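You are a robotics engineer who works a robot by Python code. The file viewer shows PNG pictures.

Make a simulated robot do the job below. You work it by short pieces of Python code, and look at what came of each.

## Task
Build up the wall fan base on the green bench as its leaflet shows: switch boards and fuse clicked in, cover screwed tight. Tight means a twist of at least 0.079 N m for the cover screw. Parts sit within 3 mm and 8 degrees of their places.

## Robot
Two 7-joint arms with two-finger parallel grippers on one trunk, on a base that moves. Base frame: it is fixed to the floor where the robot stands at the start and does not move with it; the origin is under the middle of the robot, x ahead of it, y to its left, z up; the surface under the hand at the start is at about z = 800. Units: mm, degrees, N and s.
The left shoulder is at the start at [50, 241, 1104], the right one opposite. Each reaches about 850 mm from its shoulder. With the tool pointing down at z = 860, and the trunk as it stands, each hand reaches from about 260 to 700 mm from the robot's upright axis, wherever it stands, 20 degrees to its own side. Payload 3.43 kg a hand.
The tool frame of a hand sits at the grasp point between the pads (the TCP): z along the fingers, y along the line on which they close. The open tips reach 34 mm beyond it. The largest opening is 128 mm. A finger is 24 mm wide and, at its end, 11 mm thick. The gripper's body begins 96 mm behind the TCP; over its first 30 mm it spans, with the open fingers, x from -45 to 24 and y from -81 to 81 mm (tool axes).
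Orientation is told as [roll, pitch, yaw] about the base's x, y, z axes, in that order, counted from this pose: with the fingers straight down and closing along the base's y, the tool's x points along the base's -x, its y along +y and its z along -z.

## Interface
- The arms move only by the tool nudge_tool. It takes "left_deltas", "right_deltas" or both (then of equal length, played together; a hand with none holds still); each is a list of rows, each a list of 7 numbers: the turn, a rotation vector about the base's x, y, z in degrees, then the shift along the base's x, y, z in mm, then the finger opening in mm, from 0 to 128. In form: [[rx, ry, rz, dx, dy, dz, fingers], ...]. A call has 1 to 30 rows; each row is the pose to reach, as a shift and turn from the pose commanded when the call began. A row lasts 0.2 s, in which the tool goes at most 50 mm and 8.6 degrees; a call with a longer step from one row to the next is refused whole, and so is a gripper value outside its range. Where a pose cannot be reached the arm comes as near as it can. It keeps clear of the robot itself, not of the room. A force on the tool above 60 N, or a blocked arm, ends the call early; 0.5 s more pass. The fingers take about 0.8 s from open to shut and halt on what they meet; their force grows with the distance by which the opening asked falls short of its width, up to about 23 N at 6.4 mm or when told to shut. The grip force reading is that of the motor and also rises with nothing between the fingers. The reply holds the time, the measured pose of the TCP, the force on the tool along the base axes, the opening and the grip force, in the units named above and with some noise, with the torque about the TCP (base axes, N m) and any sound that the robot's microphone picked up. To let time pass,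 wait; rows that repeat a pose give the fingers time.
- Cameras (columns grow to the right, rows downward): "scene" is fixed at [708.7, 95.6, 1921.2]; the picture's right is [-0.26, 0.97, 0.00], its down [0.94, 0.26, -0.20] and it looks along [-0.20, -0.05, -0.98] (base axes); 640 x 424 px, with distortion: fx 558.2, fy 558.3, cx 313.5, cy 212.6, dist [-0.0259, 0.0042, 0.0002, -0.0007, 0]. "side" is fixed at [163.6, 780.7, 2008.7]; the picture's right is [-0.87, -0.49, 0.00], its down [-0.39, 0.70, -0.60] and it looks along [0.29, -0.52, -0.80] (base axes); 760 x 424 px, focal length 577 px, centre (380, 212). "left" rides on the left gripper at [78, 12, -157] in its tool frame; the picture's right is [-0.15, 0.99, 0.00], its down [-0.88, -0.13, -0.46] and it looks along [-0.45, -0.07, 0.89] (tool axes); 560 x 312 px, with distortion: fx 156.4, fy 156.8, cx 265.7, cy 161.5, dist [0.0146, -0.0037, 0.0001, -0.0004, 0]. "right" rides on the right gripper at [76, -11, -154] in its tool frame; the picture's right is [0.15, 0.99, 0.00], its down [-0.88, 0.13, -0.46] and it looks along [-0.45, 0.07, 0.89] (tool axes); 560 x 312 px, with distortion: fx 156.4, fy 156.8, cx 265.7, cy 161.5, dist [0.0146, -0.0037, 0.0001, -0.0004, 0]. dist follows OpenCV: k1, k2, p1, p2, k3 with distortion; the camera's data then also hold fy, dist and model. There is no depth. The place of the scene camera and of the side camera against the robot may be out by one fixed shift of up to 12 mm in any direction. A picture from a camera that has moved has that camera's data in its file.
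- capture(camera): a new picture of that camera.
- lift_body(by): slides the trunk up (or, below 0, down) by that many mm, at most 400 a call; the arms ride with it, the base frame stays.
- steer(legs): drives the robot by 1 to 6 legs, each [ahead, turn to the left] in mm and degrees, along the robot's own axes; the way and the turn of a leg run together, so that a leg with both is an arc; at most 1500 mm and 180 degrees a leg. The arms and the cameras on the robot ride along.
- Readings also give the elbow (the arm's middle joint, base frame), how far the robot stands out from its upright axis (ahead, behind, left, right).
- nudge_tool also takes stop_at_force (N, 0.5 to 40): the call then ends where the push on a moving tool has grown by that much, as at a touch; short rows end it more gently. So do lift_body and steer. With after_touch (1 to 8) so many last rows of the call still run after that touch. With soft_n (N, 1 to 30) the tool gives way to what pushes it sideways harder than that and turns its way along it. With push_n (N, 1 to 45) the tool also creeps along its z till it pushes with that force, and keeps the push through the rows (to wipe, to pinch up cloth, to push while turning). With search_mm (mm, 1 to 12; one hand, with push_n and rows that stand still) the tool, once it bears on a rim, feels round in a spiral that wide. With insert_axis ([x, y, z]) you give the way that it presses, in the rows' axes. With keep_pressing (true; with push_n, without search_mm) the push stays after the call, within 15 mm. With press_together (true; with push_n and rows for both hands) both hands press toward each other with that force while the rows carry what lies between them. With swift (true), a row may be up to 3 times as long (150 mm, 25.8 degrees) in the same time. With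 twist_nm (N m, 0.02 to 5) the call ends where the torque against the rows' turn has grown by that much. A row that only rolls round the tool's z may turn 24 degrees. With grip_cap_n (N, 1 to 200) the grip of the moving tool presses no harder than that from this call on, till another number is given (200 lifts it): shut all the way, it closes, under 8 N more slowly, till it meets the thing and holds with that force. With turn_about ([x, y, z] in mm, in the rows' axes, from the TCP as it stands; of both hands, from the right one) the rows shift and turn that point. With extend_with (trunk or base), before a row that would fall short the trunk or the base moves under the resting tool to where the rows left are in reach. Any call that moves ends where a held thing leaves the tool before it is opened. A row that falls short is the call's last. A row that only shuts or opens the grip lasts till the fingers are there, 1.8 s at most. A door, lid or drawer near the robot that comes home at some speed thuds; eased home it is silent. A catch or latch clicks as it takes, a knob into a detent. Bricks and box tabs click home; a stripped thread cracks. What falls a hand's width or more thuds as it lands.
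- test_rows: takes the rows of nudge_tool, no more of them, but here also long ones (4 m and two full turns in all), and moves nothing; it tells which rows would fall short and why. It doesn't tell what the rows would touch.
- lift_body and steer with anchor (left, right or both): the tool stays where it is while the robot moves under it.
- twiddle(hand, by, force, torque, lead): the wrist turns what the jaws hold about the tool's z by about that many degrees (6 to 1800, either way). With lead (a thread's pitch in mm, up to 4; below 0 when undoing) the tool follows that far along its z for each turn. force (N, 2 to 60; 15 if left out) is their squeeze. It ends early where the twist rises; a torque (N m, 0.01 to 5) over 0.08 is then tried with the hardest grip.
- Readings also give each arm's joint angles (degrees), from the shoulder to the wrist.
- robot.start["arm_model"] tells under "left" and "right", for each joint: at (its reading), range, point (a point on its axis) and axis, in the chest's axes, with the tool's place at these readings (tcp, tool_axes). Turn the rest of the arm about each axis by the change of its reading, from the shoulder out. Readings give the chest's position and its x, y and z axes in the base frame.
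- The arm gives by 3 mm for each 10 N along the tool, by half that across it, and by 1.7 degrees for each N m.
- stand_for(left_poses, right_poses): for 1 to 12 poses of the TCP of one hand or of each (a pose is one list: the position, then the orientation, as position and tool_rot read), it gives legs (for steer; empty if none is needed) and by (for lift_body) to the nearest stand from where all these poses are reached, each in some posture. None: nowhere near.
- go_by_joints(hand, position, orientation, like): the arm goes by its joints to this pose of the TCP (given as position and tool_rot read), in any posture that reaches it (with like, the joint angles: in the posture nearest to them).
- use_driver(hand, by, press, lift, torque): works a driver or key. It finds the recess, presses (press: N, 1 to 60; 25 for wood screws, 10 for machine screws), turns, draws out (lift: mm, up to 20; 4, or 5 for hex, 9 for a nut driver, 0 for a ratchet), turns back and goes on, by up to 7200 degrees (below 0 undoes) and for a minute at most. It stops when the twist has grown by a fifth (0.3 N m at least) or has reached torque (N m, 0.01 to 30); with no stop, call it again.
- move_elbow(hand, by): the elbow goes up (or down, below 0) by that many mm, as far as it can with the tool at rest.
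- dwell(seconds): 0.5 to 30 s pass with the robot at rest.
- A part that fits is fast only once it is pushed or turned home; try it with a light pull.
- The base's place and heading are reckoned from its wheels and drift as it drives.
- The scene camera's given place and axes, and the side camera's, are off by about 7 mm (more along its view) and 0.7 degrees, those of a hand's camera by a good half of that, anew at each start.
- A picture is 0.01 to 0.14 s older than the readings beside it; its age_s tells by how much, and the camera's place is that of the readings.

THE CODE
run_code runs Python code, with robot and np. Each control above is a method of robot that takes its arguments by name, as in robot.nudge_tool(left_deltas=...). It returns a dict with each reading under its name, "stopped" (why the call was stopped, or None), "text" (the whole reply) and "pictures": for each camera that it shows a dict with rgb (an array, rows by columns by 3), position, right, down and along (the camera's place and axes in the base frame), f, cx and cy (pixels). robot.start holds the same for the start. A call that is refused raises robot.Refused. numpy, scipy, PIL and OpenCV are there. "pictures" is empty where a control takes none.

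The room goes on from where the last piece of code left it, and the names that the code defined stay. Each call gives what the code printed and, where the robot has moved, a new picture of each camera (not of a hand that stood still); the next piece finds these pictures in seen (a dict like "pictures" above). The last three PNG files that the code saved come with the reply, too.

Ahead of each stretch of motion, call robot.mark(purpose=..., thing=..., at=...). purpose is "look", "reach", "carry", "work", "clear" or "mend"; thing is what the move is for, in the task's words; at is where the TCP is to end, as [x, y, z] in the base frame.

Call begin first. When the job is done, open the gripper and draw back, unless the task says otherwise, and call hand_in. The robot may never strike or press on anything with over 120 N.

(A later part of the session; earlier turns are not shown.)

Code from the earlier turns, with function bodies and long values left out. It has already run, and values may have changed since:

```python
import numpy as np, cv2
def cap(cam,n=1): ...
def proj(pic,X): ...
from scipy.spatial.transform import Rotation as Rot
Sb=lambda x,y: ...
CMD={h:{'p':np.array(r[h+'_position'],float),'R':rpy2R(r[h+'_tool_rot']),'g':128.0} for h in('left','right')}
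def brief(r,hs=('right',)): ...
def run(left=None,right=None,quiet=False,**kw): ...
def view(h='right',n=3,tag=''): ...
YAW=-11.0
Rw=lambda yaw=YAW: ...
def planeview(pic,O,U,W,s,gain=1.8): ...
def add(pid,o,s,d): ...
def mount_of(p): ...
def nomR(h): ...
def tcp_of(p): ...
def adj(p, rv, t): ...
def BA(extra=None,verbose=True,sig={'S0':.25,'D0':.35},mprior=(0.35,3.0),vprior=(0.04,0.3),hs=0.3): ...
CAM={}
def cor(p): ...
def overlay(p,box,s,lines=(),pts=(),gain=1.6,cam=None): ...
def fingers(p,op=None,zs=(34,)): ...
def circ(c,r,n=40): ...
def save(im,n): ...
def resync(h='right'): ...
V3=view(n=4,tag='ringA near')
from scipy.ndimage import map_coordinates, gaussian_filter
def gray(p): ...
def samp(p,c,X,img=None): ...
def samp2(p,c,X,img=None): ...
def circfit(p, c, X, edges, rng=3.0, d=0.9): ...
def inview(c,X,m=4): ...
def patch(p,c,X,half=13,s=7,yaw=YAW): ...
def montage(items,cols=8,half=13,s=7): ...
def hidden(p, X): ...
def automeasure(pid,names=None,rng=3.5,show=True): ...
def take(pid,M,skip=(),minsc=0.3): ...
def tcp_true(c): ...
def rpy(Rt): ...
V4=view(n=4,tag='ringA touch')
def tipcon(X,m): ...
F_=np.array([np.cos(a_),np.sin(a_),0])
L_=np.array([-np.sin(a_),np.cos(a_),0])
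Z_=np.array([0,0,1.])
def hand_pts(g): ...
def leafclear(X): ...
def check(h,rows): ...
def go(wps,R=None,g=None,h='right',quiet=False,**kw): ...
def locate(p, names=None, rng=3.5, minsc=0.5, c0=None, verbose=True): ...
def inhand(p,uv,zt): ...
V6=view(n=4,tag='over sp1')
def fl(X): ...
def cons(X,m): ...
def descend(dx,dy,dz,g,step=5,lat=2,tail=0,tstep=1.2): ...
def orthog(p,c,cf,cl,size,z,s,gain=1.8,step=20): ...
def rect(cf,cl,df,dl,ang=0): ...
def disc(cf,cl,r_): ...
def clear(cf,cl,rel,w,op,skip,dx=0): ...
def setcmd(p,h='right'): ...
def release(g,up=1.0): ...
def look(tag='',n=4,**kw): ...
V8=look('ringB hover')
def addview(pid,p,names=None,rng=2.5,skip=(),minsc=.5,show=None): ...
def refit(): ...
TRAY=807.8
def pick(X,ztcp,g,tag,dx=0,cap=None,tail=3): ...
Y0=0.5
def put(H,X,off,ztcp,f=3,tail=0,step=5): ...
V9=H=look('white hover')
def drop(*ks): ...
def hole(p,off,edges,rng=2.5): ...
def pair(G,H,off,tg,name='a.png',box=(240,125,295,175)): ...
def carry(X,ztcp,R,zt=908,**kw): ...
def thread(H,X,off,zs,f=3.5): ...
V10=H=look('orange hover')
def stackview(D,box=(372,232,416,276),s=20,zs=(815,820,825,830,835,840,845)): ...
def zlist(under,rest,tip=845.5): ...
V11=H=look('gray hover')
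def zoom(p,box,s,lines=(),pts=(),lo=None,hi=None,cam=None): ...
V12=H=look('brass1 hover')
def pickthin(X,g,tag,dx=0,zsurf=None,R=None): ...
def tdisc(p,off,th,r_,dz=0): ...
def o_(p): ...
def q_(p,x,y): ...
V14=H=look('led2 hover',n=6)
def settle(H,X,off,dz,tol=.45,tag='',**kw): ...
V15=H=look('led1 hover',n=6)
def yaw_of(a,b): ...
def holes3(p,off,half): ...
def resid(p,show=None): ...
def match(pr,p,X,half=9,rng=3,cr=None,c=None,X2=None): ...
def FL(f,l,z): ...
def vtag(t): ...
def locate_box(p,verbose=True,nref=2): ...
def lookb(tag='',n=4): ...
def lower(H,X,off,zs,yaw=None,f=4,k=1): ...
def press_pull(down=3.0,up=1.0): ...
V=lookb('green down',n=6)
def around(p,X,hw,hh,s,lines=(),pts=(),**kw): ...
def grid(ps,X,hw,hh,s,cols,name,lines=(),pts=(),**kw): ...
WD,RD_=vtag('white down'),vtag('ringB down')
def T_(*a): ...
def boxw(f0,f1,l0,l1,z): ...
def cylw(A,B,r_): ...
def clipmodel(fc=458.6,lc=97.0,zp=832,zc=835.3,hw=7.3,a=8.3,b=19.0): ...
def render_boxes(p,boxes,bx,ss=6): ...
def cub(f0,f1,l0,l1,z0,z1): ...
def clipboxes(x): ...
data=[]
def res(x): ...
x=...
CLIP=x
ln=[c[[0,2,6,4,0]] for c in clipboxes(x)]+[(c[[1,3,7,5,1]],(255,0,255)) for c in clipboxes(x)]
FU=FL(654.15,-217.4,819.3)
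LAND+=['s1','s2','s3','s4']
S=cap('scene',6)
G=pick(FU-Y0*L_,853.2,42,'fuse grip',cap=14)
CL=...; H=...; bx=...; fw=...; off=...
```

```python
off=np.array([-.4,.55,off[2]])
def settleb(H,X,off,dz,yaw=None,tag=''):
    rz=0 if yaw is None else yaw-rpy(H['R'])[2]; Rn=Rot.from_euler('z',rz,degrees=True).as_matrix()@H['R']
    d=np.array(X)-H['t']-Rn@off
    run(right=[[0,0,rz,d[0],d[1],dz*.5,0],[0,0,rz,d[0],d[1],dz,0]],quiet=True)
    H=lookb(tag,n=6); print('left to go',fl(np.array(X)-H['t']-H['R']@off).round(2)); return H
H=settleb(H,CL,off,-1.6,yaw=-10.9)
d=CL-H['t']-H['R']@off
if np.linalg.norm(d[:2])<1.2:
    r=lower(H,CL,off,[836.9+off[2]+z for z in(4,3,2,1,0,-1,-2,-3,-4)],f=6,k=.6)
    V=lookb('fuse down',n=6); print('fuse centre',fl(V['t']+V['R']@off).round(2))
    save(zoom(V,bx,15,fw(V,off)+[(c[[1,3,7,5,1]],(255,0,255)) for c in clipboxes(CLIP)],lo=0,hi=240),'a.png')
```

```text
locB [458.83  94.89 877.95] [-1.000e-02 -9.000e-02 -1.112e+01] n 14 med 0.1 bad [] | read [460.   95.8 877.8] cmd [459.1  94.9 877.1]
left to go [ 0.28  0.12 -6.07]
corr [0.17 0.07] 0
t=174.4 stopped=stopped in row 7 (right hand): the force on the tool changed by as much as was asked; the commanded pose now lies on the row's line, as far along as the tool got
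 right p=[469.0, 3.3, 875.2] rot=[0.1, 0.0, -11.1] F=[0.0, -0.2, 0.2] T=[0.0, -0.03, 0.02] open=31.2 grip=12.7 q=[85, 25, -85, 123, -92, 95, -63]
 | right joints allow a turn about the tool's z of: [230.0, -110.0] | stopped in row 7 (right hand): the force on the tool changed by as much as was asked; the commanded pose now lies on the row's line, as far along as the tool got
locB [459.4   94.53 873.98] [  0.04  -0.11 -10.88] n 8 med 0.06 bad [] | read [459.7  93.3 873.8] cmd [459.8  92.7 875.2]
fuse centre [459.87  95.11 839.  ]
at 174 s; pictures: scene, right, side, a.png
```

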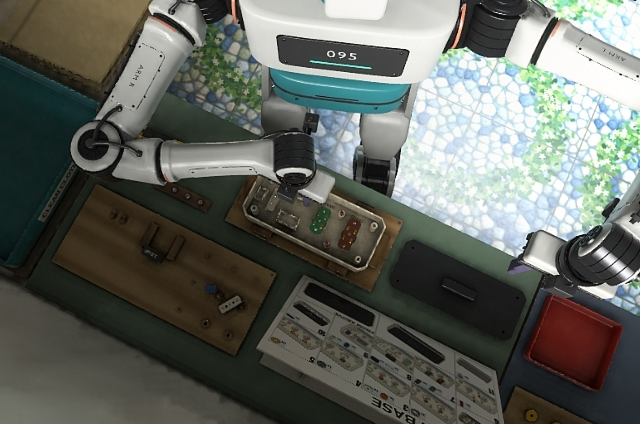

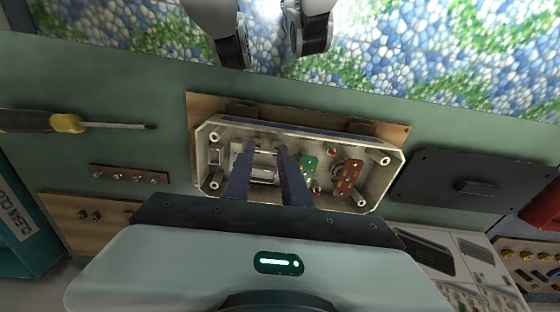

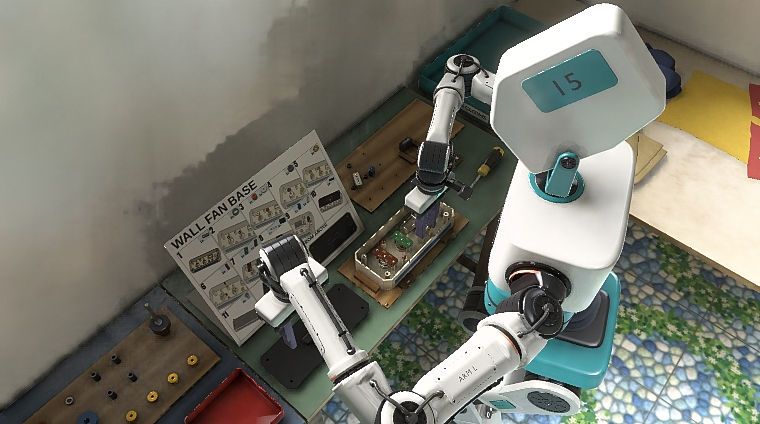

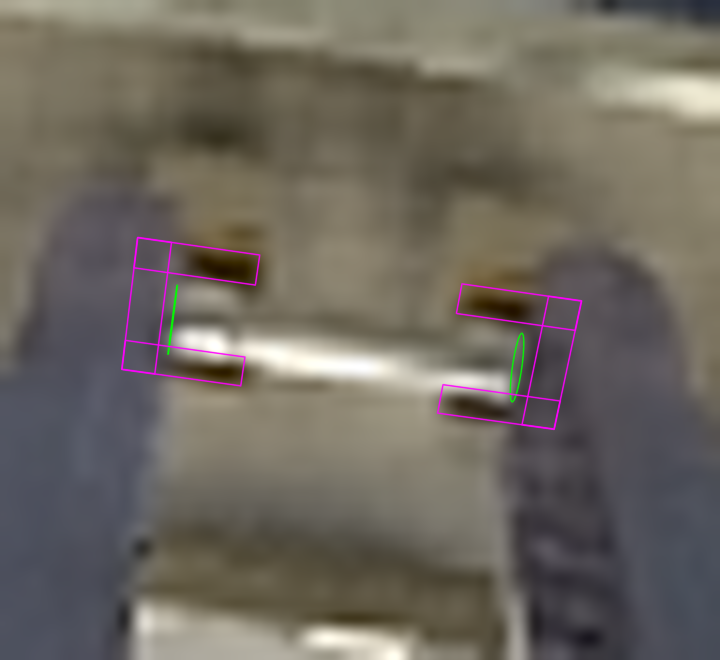

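```python
robot.mark(purpose='work',thing='fuse',at=[469,4,872])
r=run(right=[[0,0,0,0,0,-z,0] for z in np.arange(1.2,11,1.2)],stop_at_force=13,grip_cap_n=200)
V=lookb('fuse down2',n=6); print('fuse centre',fl(V['t']+V['R']@off).round(2))
save(zoom(V,bx,15,fw(V,off)+[(c[[1,3,7,5,1]],(255,0,255)) for c in clipboxes(CLIP)],lo=0,hi=240),'a.png')
```

```text
t=176.2 stopped=stopped in row 7 (right hand): the force on the tool changed by as much as was asked; the commanded pose now lies on the row's line, as far along as the tool got
 right p=[469.8, 3.9, 873.2] rot=[0.0, 0.0, -11.0] F=[-0.3, -1.0, 1.1] T=[-0.02, 0.01, 0.04] open=31.2 grip=22.8 q=[85, 24, -85, 123, -93, 95, -63]
 | right joints allow a turn about the tool's z of: [230.0, -110.0] | stopped in row 7 (right hand): the force on the tool changed by as much as was asked; the commanded pose now lies on the row's line, as far along as the tool got
locB [459.59  94.49 873.16] [  0.04   0.02 -10.84] n 11 med 0.07 bad [] | read [459.   93.7 873.2] cmd [460.4  93.5 873.2]
fuse centre [459.98  95.07 838.18]
at 176 s; pictures: scene, side, a.png
```

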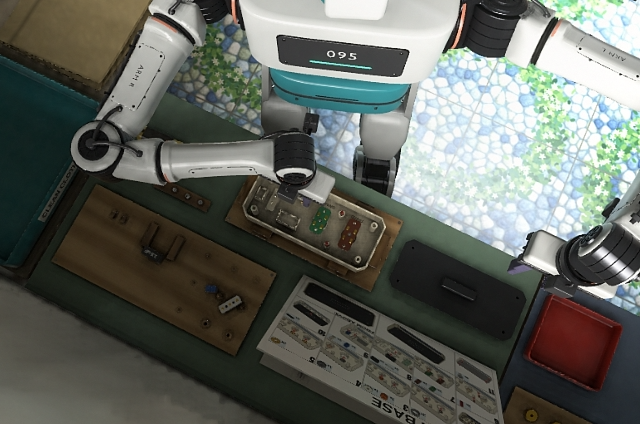

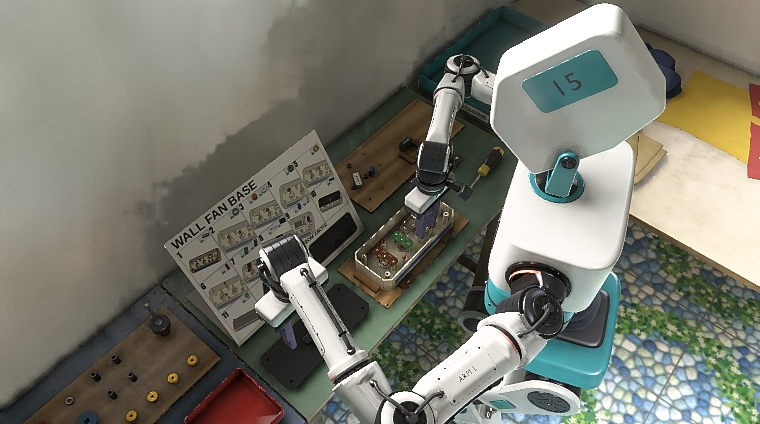

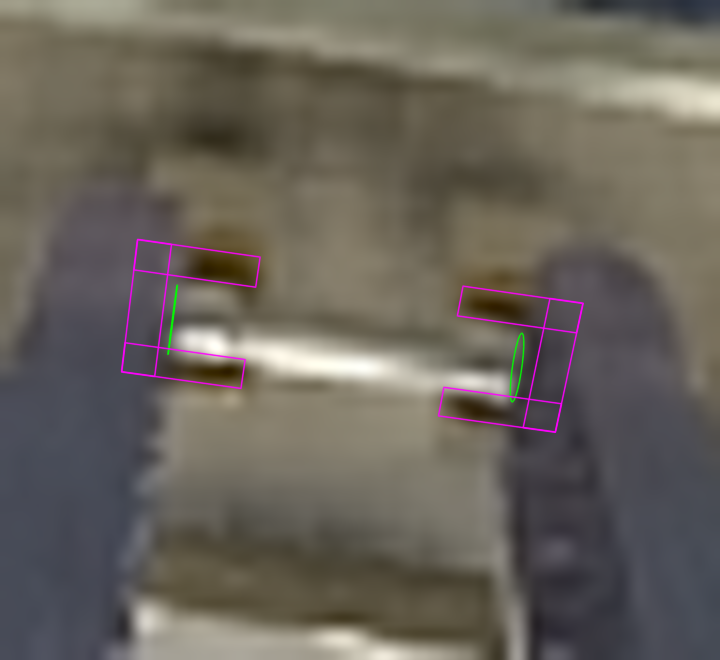

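```python
robot.mark(purpose='work',thing='fuse',at=[469,4,875])
r=run(right=[[0,0,0,0,0,.5,35],[0,0,0,0,0,.5,38],[0,0,0,0,0,.5,38],[0,0,0,0,0,3,38],[0,0,0,0,0,6.5,38]])
V=lookb('fuse free',n=6)
save(zoom(V,bx,15,cylw(CL-16*L_,CL+16*L_,3.2)+[(c[[1,3,7,5,1]],(255,0,255)) for c in clipboxes(CLIP)],lo=0,hi=240),'a.png')
```

```text
t=177.8 stopped=None
 right p=[469.5, 4.5, 880.5] rot=[0.0, -0.1, -11.0] F=[-0.5, -0.3, 0.6] T=[-0.02, 0.0, 0.0] open=38.0 grip=0.1 q=[85, 24, -84, 123, -92, 95, -62]
 | right joints allow a turn about the tool's z of: [230.0, -110.0]
locB [459.47  94.34 879.95] [-1.000e-02 -9.000e-02 -1.088e+01] n 12 med 0.1 bad [] | read [458.3  93.1 880. ] cmd [459.6  94.5 879.7]
at 178 s; pictures: scene, right, side, a.png
```

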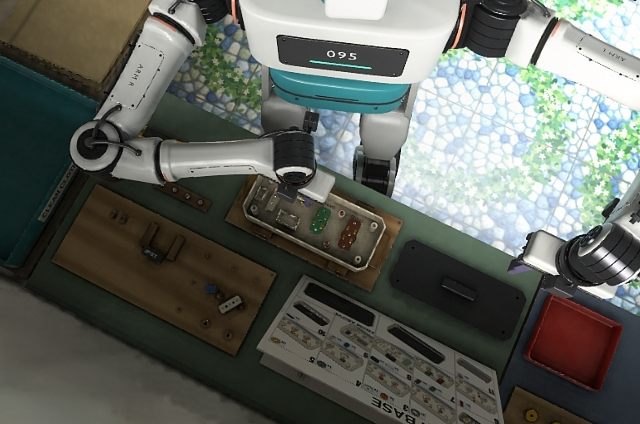

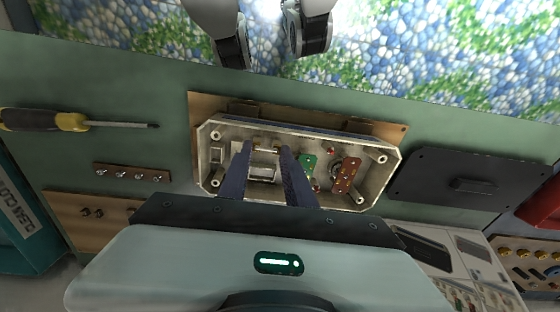

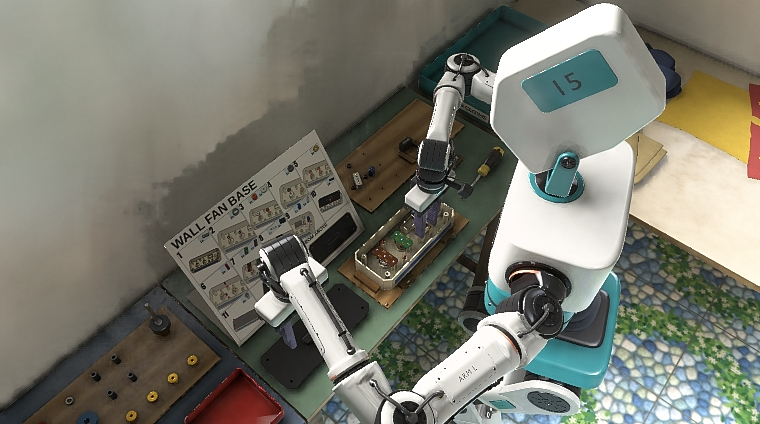

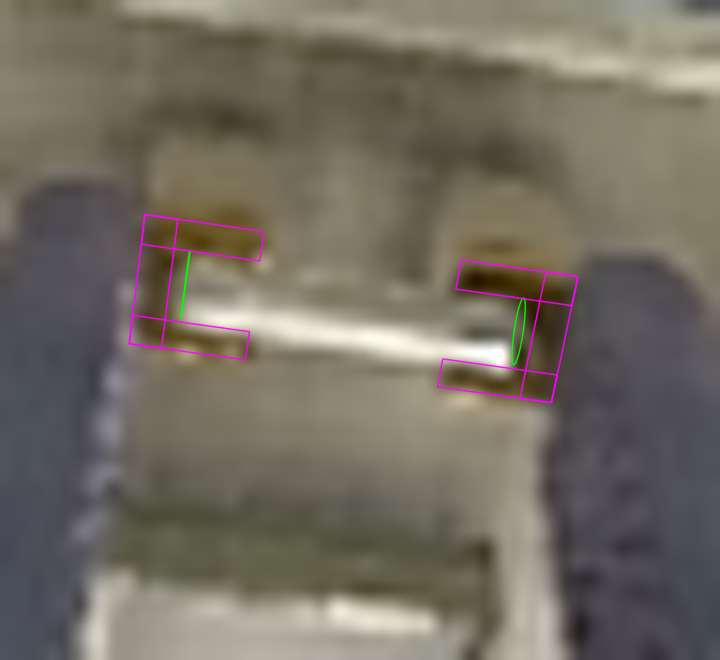

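```python
run(right=[[0,0,0,.1,.6,0,20],[0,0,0,.1,.6,-.5,8],[0,0,0,.1,.6,-1,8]],quiet=True)
r=run(right=[[0,0,0,0,0,-z,8] for z in np.arange(1.2,13,1.2)],stop_at_force=12)
V=lookb('fuse pressed',n=4); print('tips at',V['t'][2]-34.6)
```

```text
t=181.6 stopped=stopped in row 9 (right hand): the force on the tool changed by as much as was asked; the commanded pose now lies on the row's line, as far along as the tool got
 right p=[469.8, 3.7, 873.3] rot=[0.0, -0.1, -11.0] F=[0.9, 0.7, 0.7] T=[0.0, -0.01, -0.01] open=8.1 grip=0.1 q=[85, 24, -85, 123, -92, 95, -63]
 | right joints allow a turn about the tool's z of: [230.0, -110.0] | heard: snap | stopped in row 9 (right hand): the force on the tool changed by as much as was asked; the commanded pose now lies on the row's line, as far along as the tool got
locB [459.7   95.31 874.13] [  0.03  -0.11 -10.86] n 17 med 0.07 bad [] | read [460.7  94.7 875.2] cmd [460.5  93.3 873.3]
tips at 839.5257382004
at 182 s; pictures: scene, right, side
```

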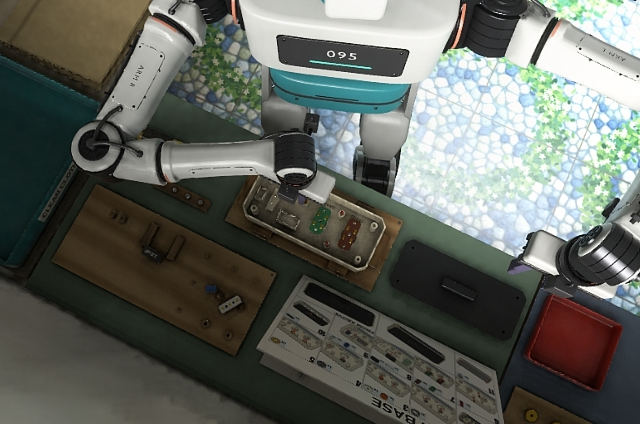

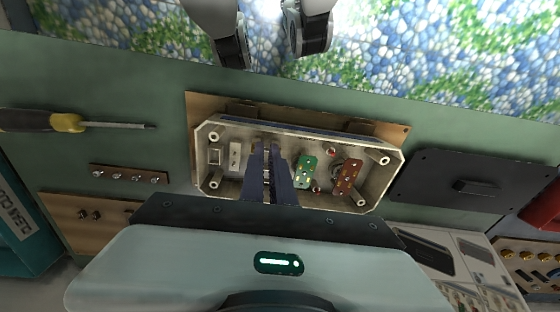

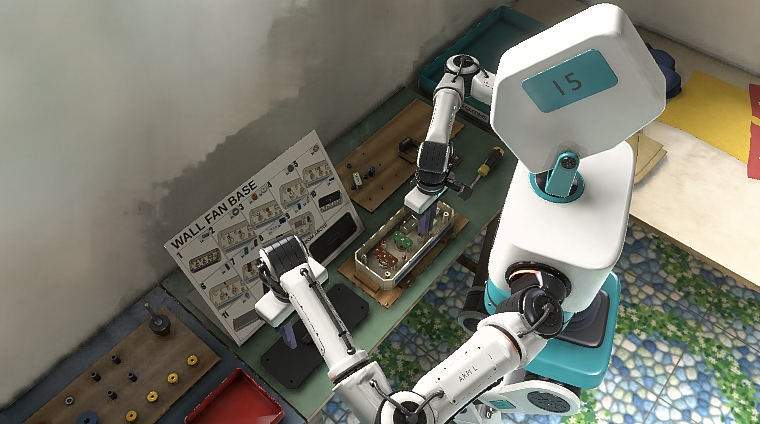

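```python
def cubR(fc,lc,yaw,df,dl,z0,z1):
    a=np.radians(yaw); u=np.cos(a)*F_+np.sin(a)*L_; v=-np.sin(a)*F_+np.cos(a)*L_; c=fc*F_+lc*L_
    return np.array([c+u*i*df/2+v*j*dl/2+z*Z_ for i in(-1,1) for j in(-1,1) for z in(z0,z1)])
def wire(c): return [c[[0,2,6,4,0]],(c[[1,3,7,5,1]],(255,0,255))]
def fitcub(views,x0,colf,hw=36,free=range(6),z0=TRAY):
    data=[]
    for p in views:
        u=proj(p['cam'],FL(x0[0],x0[1],(z0+x0[5])/2)).astype(int); bx=(max(u[0]-hw,0),max(u[1]-hw,0),min(u[0]+hw,560),min(u[1]+hw,190))
        y=colf(p['rgbf'][bx[1]:bx[3],bx[0]:bx[2]]); m=render_boxes(p,[cubR(*x0[:5],z0,x0[5])],bx)
        near=cv2.dilate((m>.5).astype(np.uint8),np.ones((7,7)))>0; inn=cv2.erode((m>.5).astype(np.uint8),np.ones((3,3)))>0
        hi=np.median(y[inn]); lo=np.median(y[near&(m<.01)]); data.append((p,bx,np.clip((y-lo)/(hi-lo),0,1),near))
    def res(x): return np.concatenate([(gaussian_filter(render_boxes(p,[cubR(*x[:5],z0,x[5])],bx),.7)-y)[w] for p,bx,y,w in data])
    x=np.array(x0,float); E=np.eye(6)[list(free)]
    for it in range(14):
        r0=res(x); J=np.array([(res(x+.2*e)-res(x-.2*e))/.4 for e in E]).T; x=x-.8*np.linalg.lstsq(J,r0,rcond=None)[0]@E
    print(x.round(2),res(x).std().round(3)); return x
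sat=lambda a:-(a[...,0]-a[...,2])/(a.sum(2)+10)
capv=[V4,V8,V11,V12,V10,V14]
CAP=fitcub(capv,[689,-114,-5,17,37,834],sat)
grid(capv,FL(CAP[0],CAP[1],822),32,26,8,3,'a.png',lines=wire(cubR(*CAP[:5],TRAY,CAP[5])),lo=0,hi=170)
bluv=[V4,V9,V10,V12,V14,V15]
BLU=fitcub(bluv,[698,21,20,12,20,826],sat,hw=24)
grid(bluv,FL(BLU[0],BLU[1],818),24,19,11,3,'b.png',lines=wire(cubR(*BLU[:5],TRAY,BLU[5])),lo=0,hi=170)
def pocket(fc,lc,df,dl,z,t=2.6): return [boxw(fc-df/2,fc+df/2,lc-dl/2,lc+dl/2,z),(boxw(fc-df/2-t,fc+df/2+t,lc-dl/2-t,lc+dl/2+t,z),(255,0,255))]
pv=[V4,V3,V11,vtag('led down'),RD_,vtag('led over hF')]
for p in(pv[3],pv[5]): locate_box(p)
grid(pv,FL(507.6,95.5,828),32,26,8,3,'c.png',lines=pocket(507.6,95.5,19,38.5,829),lo=20,hi=240)
```

```text
[ 690.05 -115.69   -4.39   16.66   35.91  833.39] 0.139
[(80, 71), (213, 89), (195, 64), (261, 79), (158, 63), (108, 44)]
[698.3   22.13  20.78  10.83  17.69 830.36] 0.13
[(200, 144), (285, 139), (274, 93), (369, 109), (232, 77), (194, 72)]
locB [448.35 186.39 868.44] [  0.17   0.06 -11.43] n 18 med 0.11 bad [] | read [448.3 185.9 867.5] cmd [449.6 185.7 868.9]
locB [519.44 188.06 884.4 ] [  0.17  -0.06 -10.95] n 28 med 0.12 bad ['capFR*'] | read [520.2 187.4 884.6] cmd [518.1 187.4 884.4]
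[(350, 32), (345, 31), (401, 117), (168, 150), (187, 136), (169, 101)]
at 182 s; pictures: a.png, b.png, c.png
```

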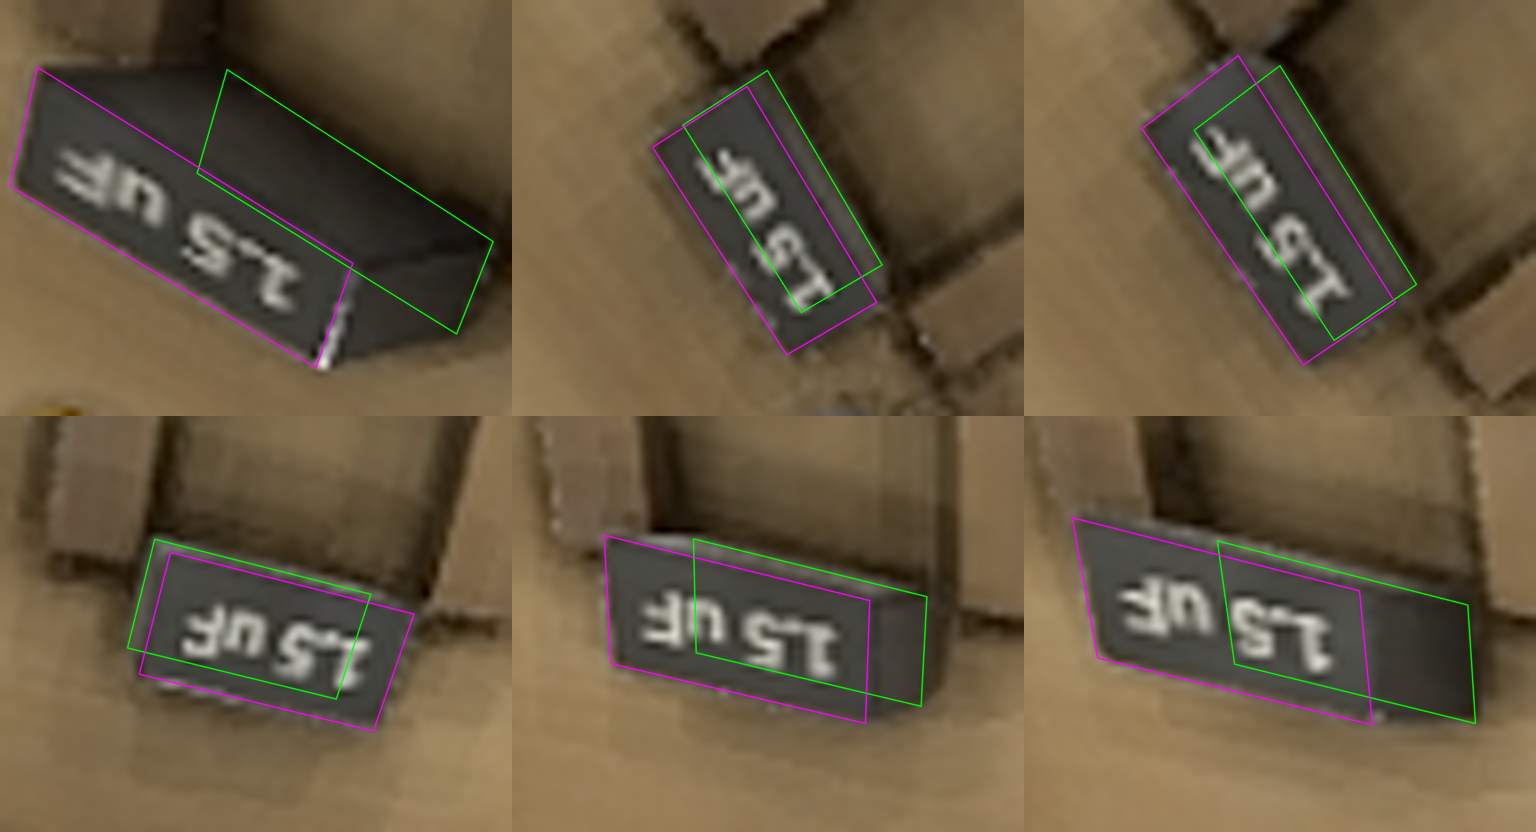

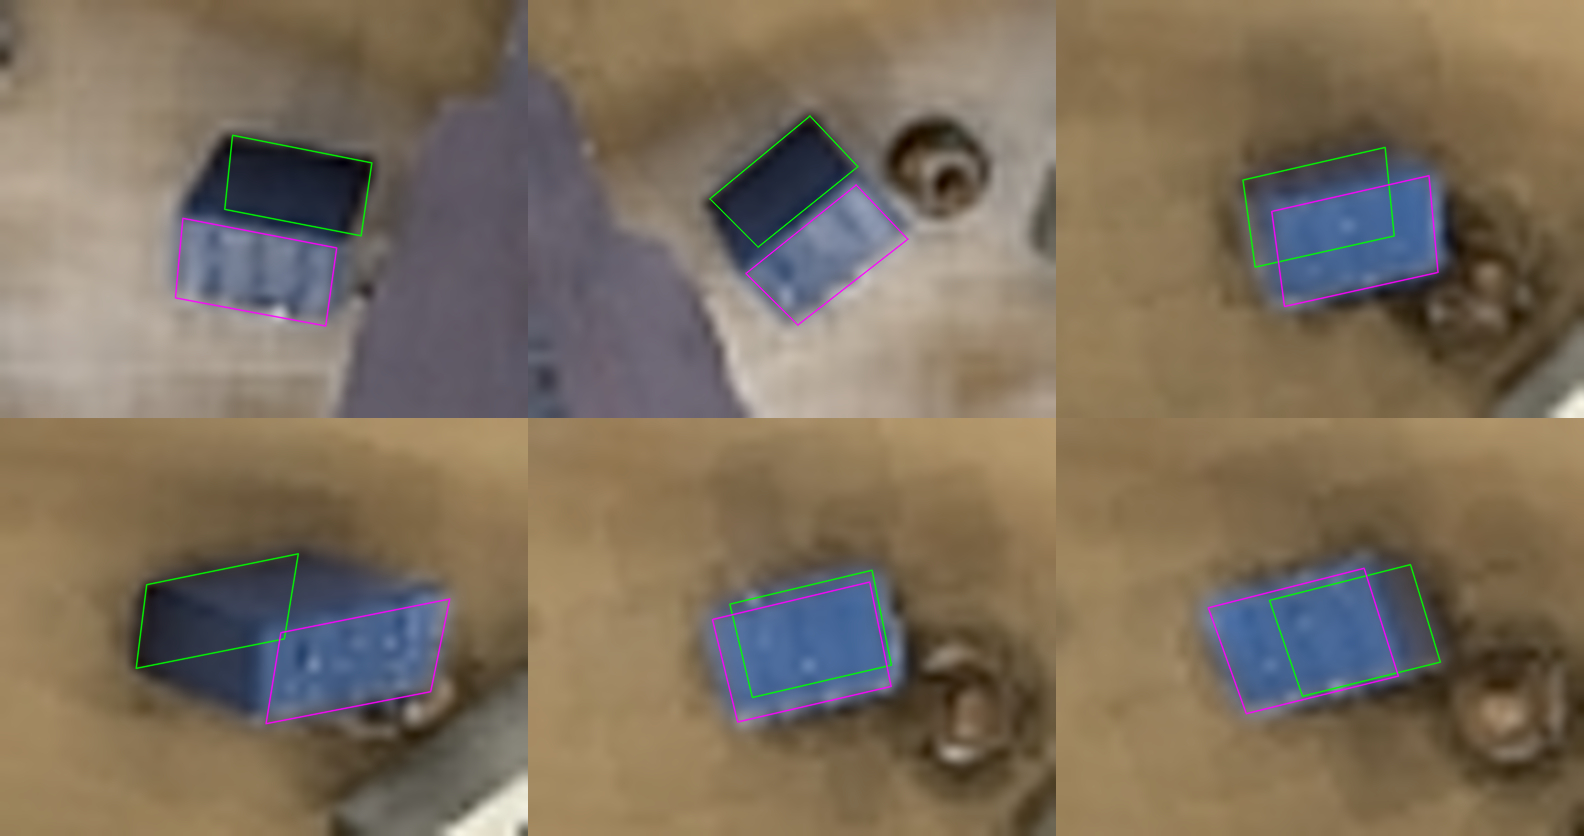

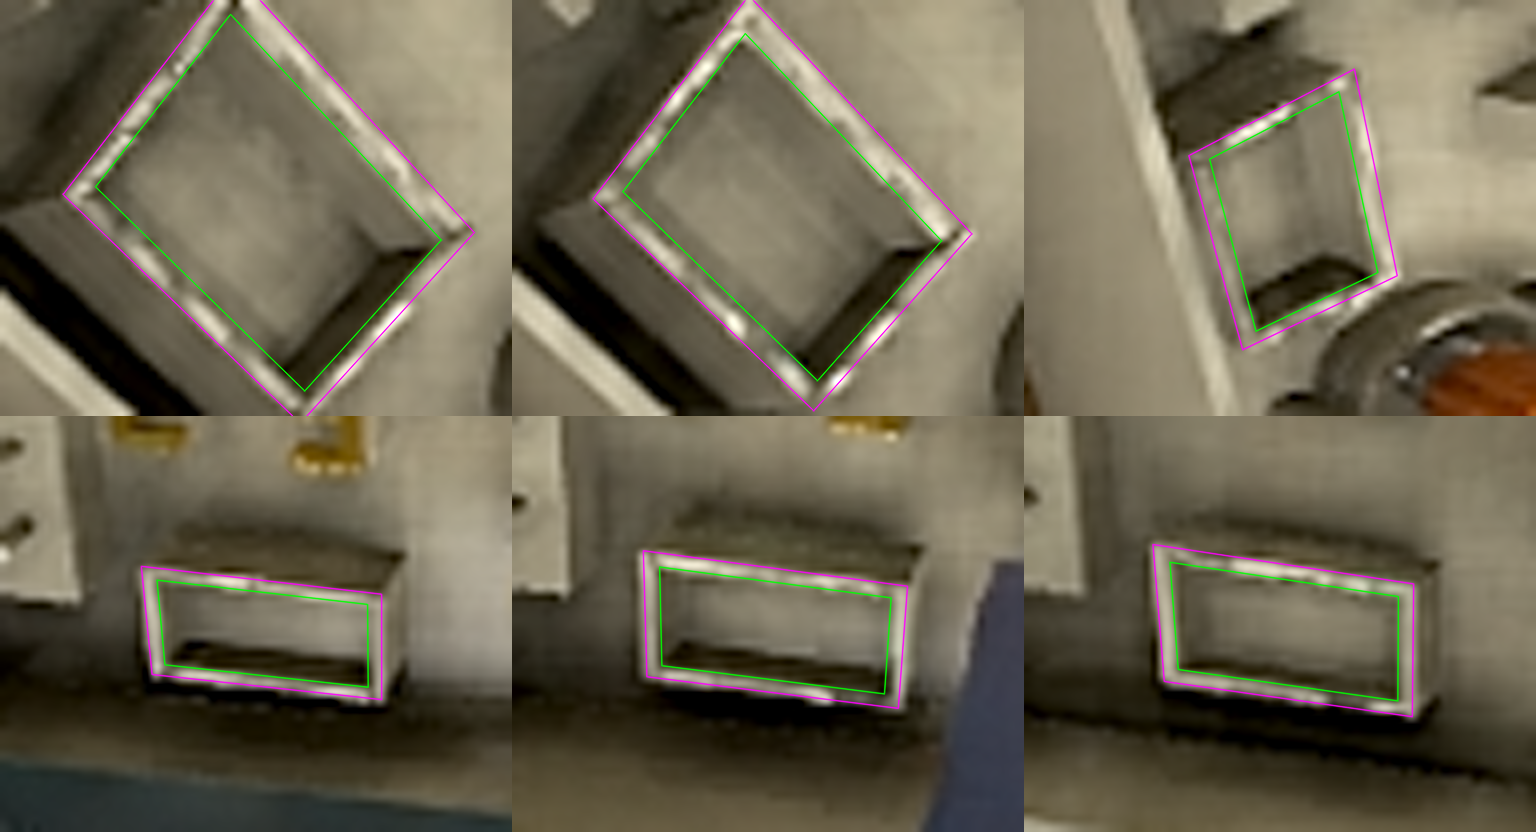

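```python
robot.mark(purpose='reach',thing='capacitor',at=[*FL(CAP[0],CAP[1],856)])
CX=FL(CAP[0],CAP[1],CAP[5]); Rc=Rw(YAW+CAP[2])
carry(CX-Rc@[0,Y0,0],876,Rc,g=47,gspan=(.2,.7))
H=look('cap hover',n=6)
save(zoom(H,(225,115,310,180),14,fingers(H)+wire(cubR(*CAP[:5],TRAY,CAP[5])),[],lo=0,hi=170),'a.png')
```

```text
rows 12 leaflet clearance 100.2
t=184.5 stopped=None
 right p=[654.7, -246.7, 875.6] rot=[0.1, 0.2, -15.2] F=[0.1, 0.2, 0.5] T=[0.02, 0.01, 0.04] open=46.4 grip=0.1 q=[82, 60, -80, 100, -93, 94, -118]
 | right joints allow a turn about the tool's z of: [290.0, -50.0]
loc [ 654.83 -246.31  875.43] [  0.12   0.26 -15.26] n 7 med 0.07 bad [] | read [ 653.9 -246.   875. ] cmd [ 655.2 -245.7  876. ]
at 185 s; pictures: scene, right, side, a.png
```

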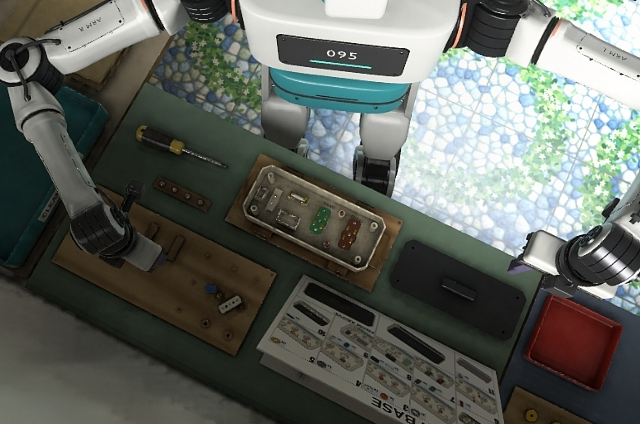

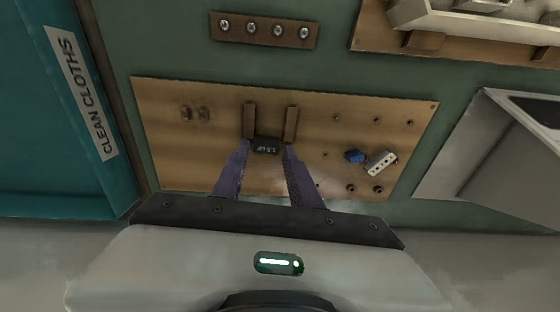

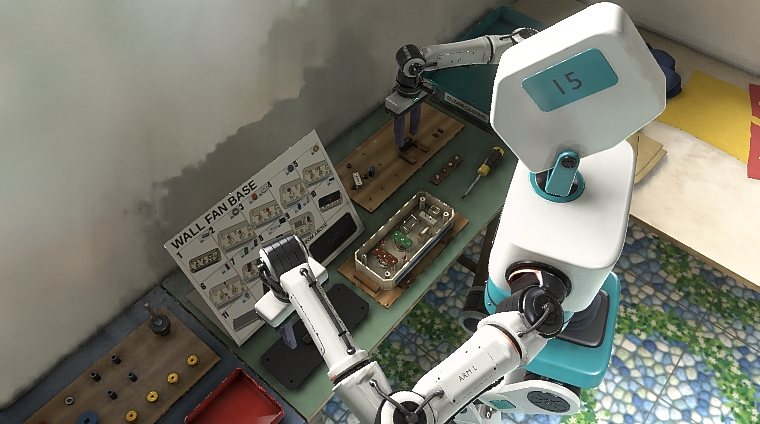

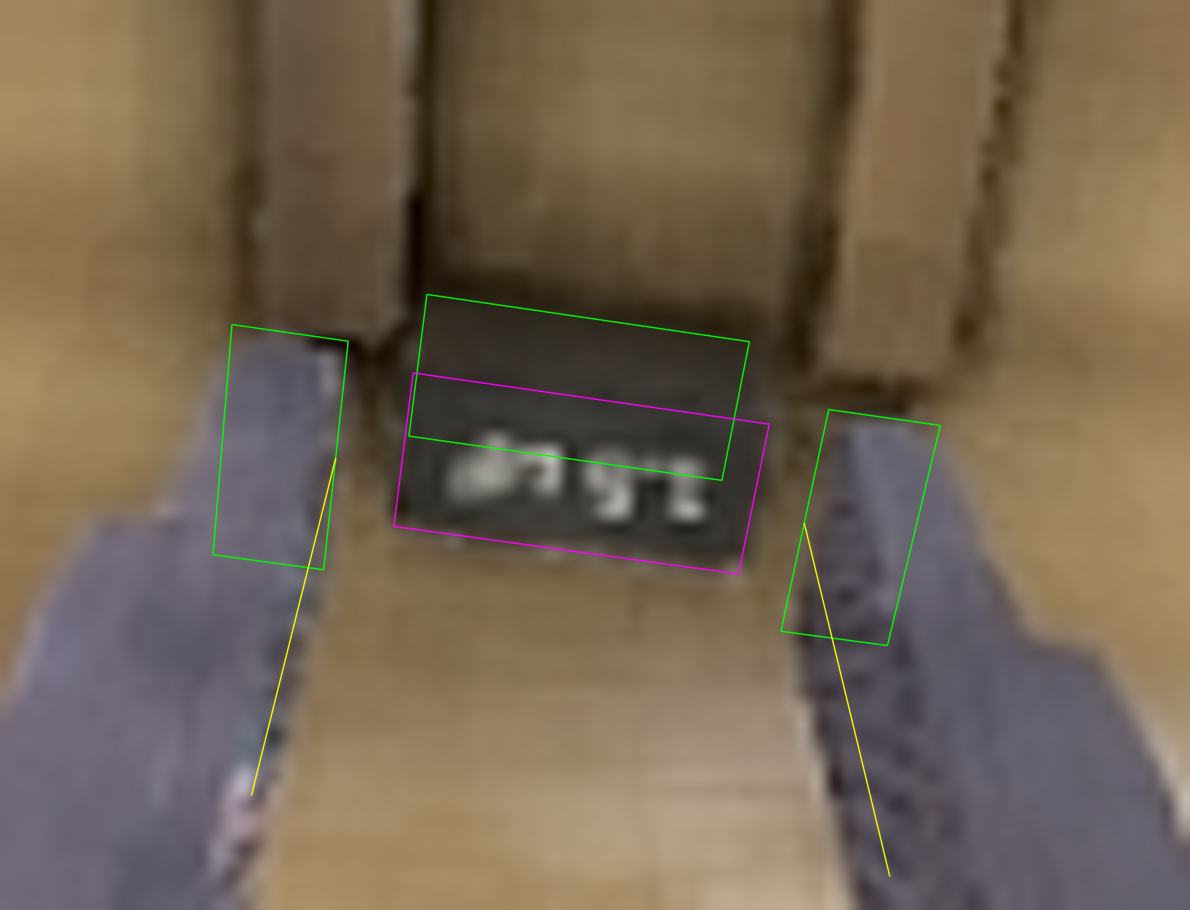

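```python
G=pick(CX-Rc@[0,Y0,0],TRAY+34.6+13.5,47,'cap grip')
def heldcub(p,off,df,dl,h):
    return np.array([p['t']+p['R']@(off+[i*df/2,j*dl/2,z]) for i in(-1,1) for j in(-1,1) for z in(0,-h)])
if G is not None and 32<G['open']<39:
    off=G['R'].T@(FL(CAP[0],CAP[1],TRAY)-G['t']); off[1]=Y0; under=off[2]; print(off)
    PK=FL(507.6,95.5,829)
    X=PK-Rw(-10.9)@off
    robot.mark(purpose='carry',thing='capacitor',at=(X-[0,0,9]).round().tolist())
    carry(X,X[2]+5,Rw(-10.9),zt=920)
    H=lookb('cap over pocket',n=8)
    bx=(240,122,295,172)
    save(np.hstack([zoom(G,bx,13,wire(heldcub(G,off,17,36,25.6)),lo=0,hi=170),zoom(H,bx,13,wire(heldcub(H,off,17,36,25.6))+[(l if not isinstance(l,tuple) else l[0],(0,255,255)) for l in pocket(507.6,95.5,19,38.5,829)],lo=0,hi=200)]),'a.png')
    print('to go',fl(PK-H['t']-H['R']@off).round(2))
```

```text
t=187.2 stopped=None
 right p=[655.8, -247.2, 856.1] rot=[0.1, 0.2, -15.2] F=[-0.2, -0.1, 0.0] T=[-0.01, -0.01, 0.01] open=36.8 grip=23.3 q=[80, 60, -81, 100, -94, 92, -118]
 | left_mean force: [0.21, -0.05, -0.07] | right_mean force: [0.23, -0.05, -0.16] | right joints allow a turn about the tool's z of: [290.0, -50.0]
loc [ 654.68 -245.98  856.08] [  0.22   0.2  -15.33] n 7 med 0.09 bad [] | read [ 654.4 -243.8  856.6] cmd [ 655.2 -245.7  855.9]
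part in tool [-0.48  0.29 22.69]
[-0.56546253  0.5        48.2791399 ]
rows 12 leaflet clearance 85.0
t=190.1 stopped=None
 right p=[518.1, -3.0, 881.7] rot=[0.0, 0.1, -10.5] F=[0.1, -0.4, 0.1] T=[-0.03, -0.01, 0.01] open=36.8 grip=22.1 q=[86, 27, -83, 116, -92, 96, -73]
 | right joints allow a turn about the tool's z of: [240.0, -90.0]
locB [507.79  95.49 881.73] [  0.12  -0.1  -10.46] n 18 med 0.14 bad [] | read [508.7  93.9 881.3] cmd [507.   95.  882.3]
to go [-0.83 -0.59 -4.45]
at 190 s; pictures: scene, right, side, a.png
```

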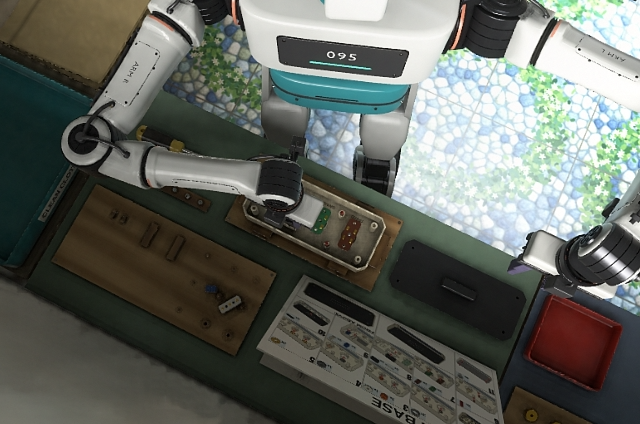

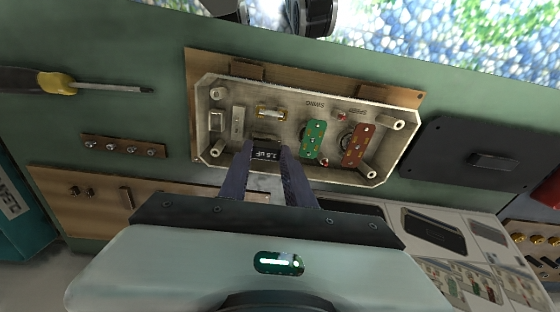

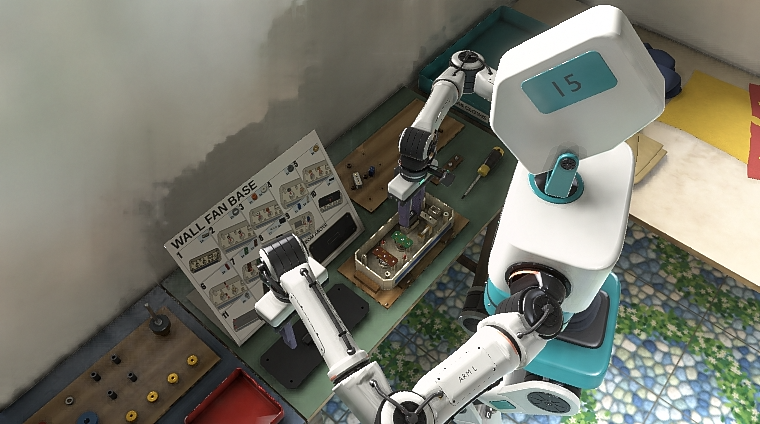

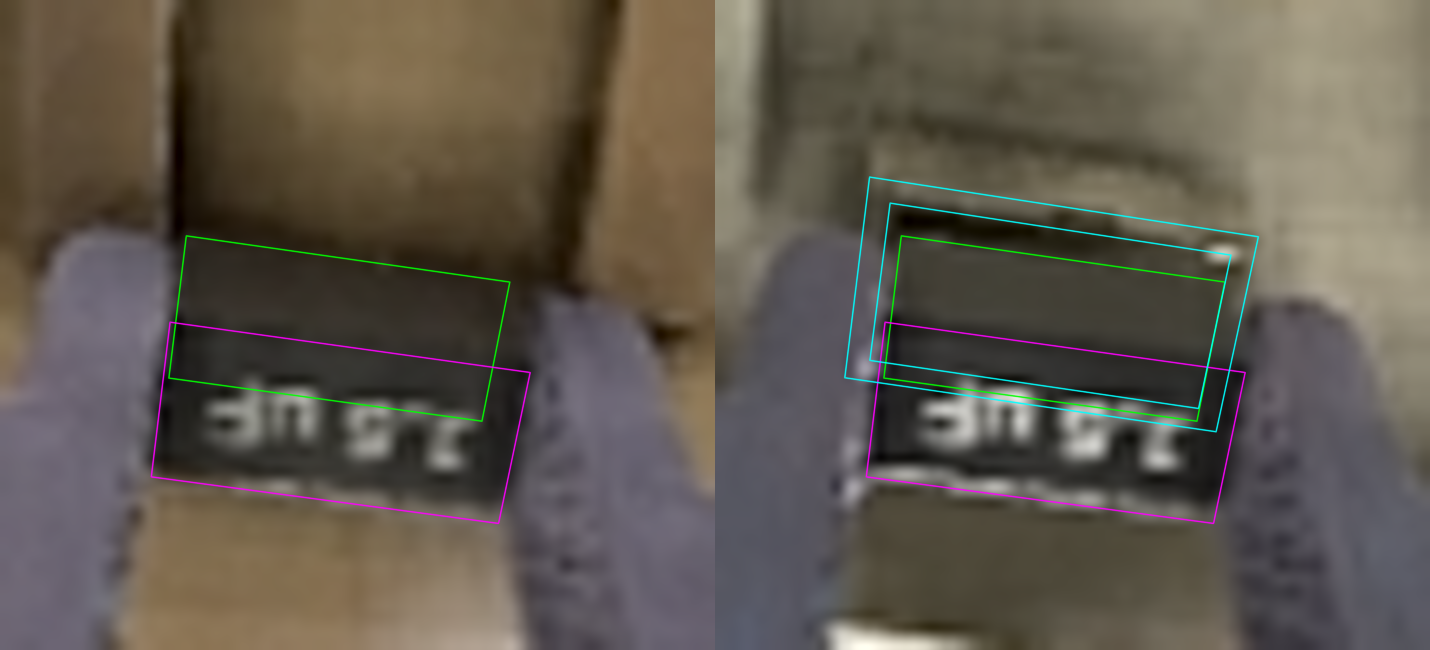

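```python
import inspect
H=lookb('cap over pocket 2',n=6)
print(fl(PK-H['t']-H['R']@off))
im=zoom(H,(150,0,400,190),4,cam=H['cam']); save(im,'a.png')
s=cap('scene',3); save(cv2.resize(s['rgb'],None,fx=2,fy=2,interpolation=cv2.INTER_CUBIC),'b.png')
save(cv2.resize(H['rgb'],None,fx=2.5,fy=2.5,interpolation=cv2.INTER_CUBIC),'c.png')
```

```text
locB [507.78  95.48 881.74] [  0.12  -0.1  -10.46] n 18 med 0.14 bad [] | read [508.7  93.9 881.3] cmd [507.8  95.5 881.7]
[-0.82510919 -0.58539421 -4.46187396]
at 190 s; pictures: a.png, b.png, c.png
```

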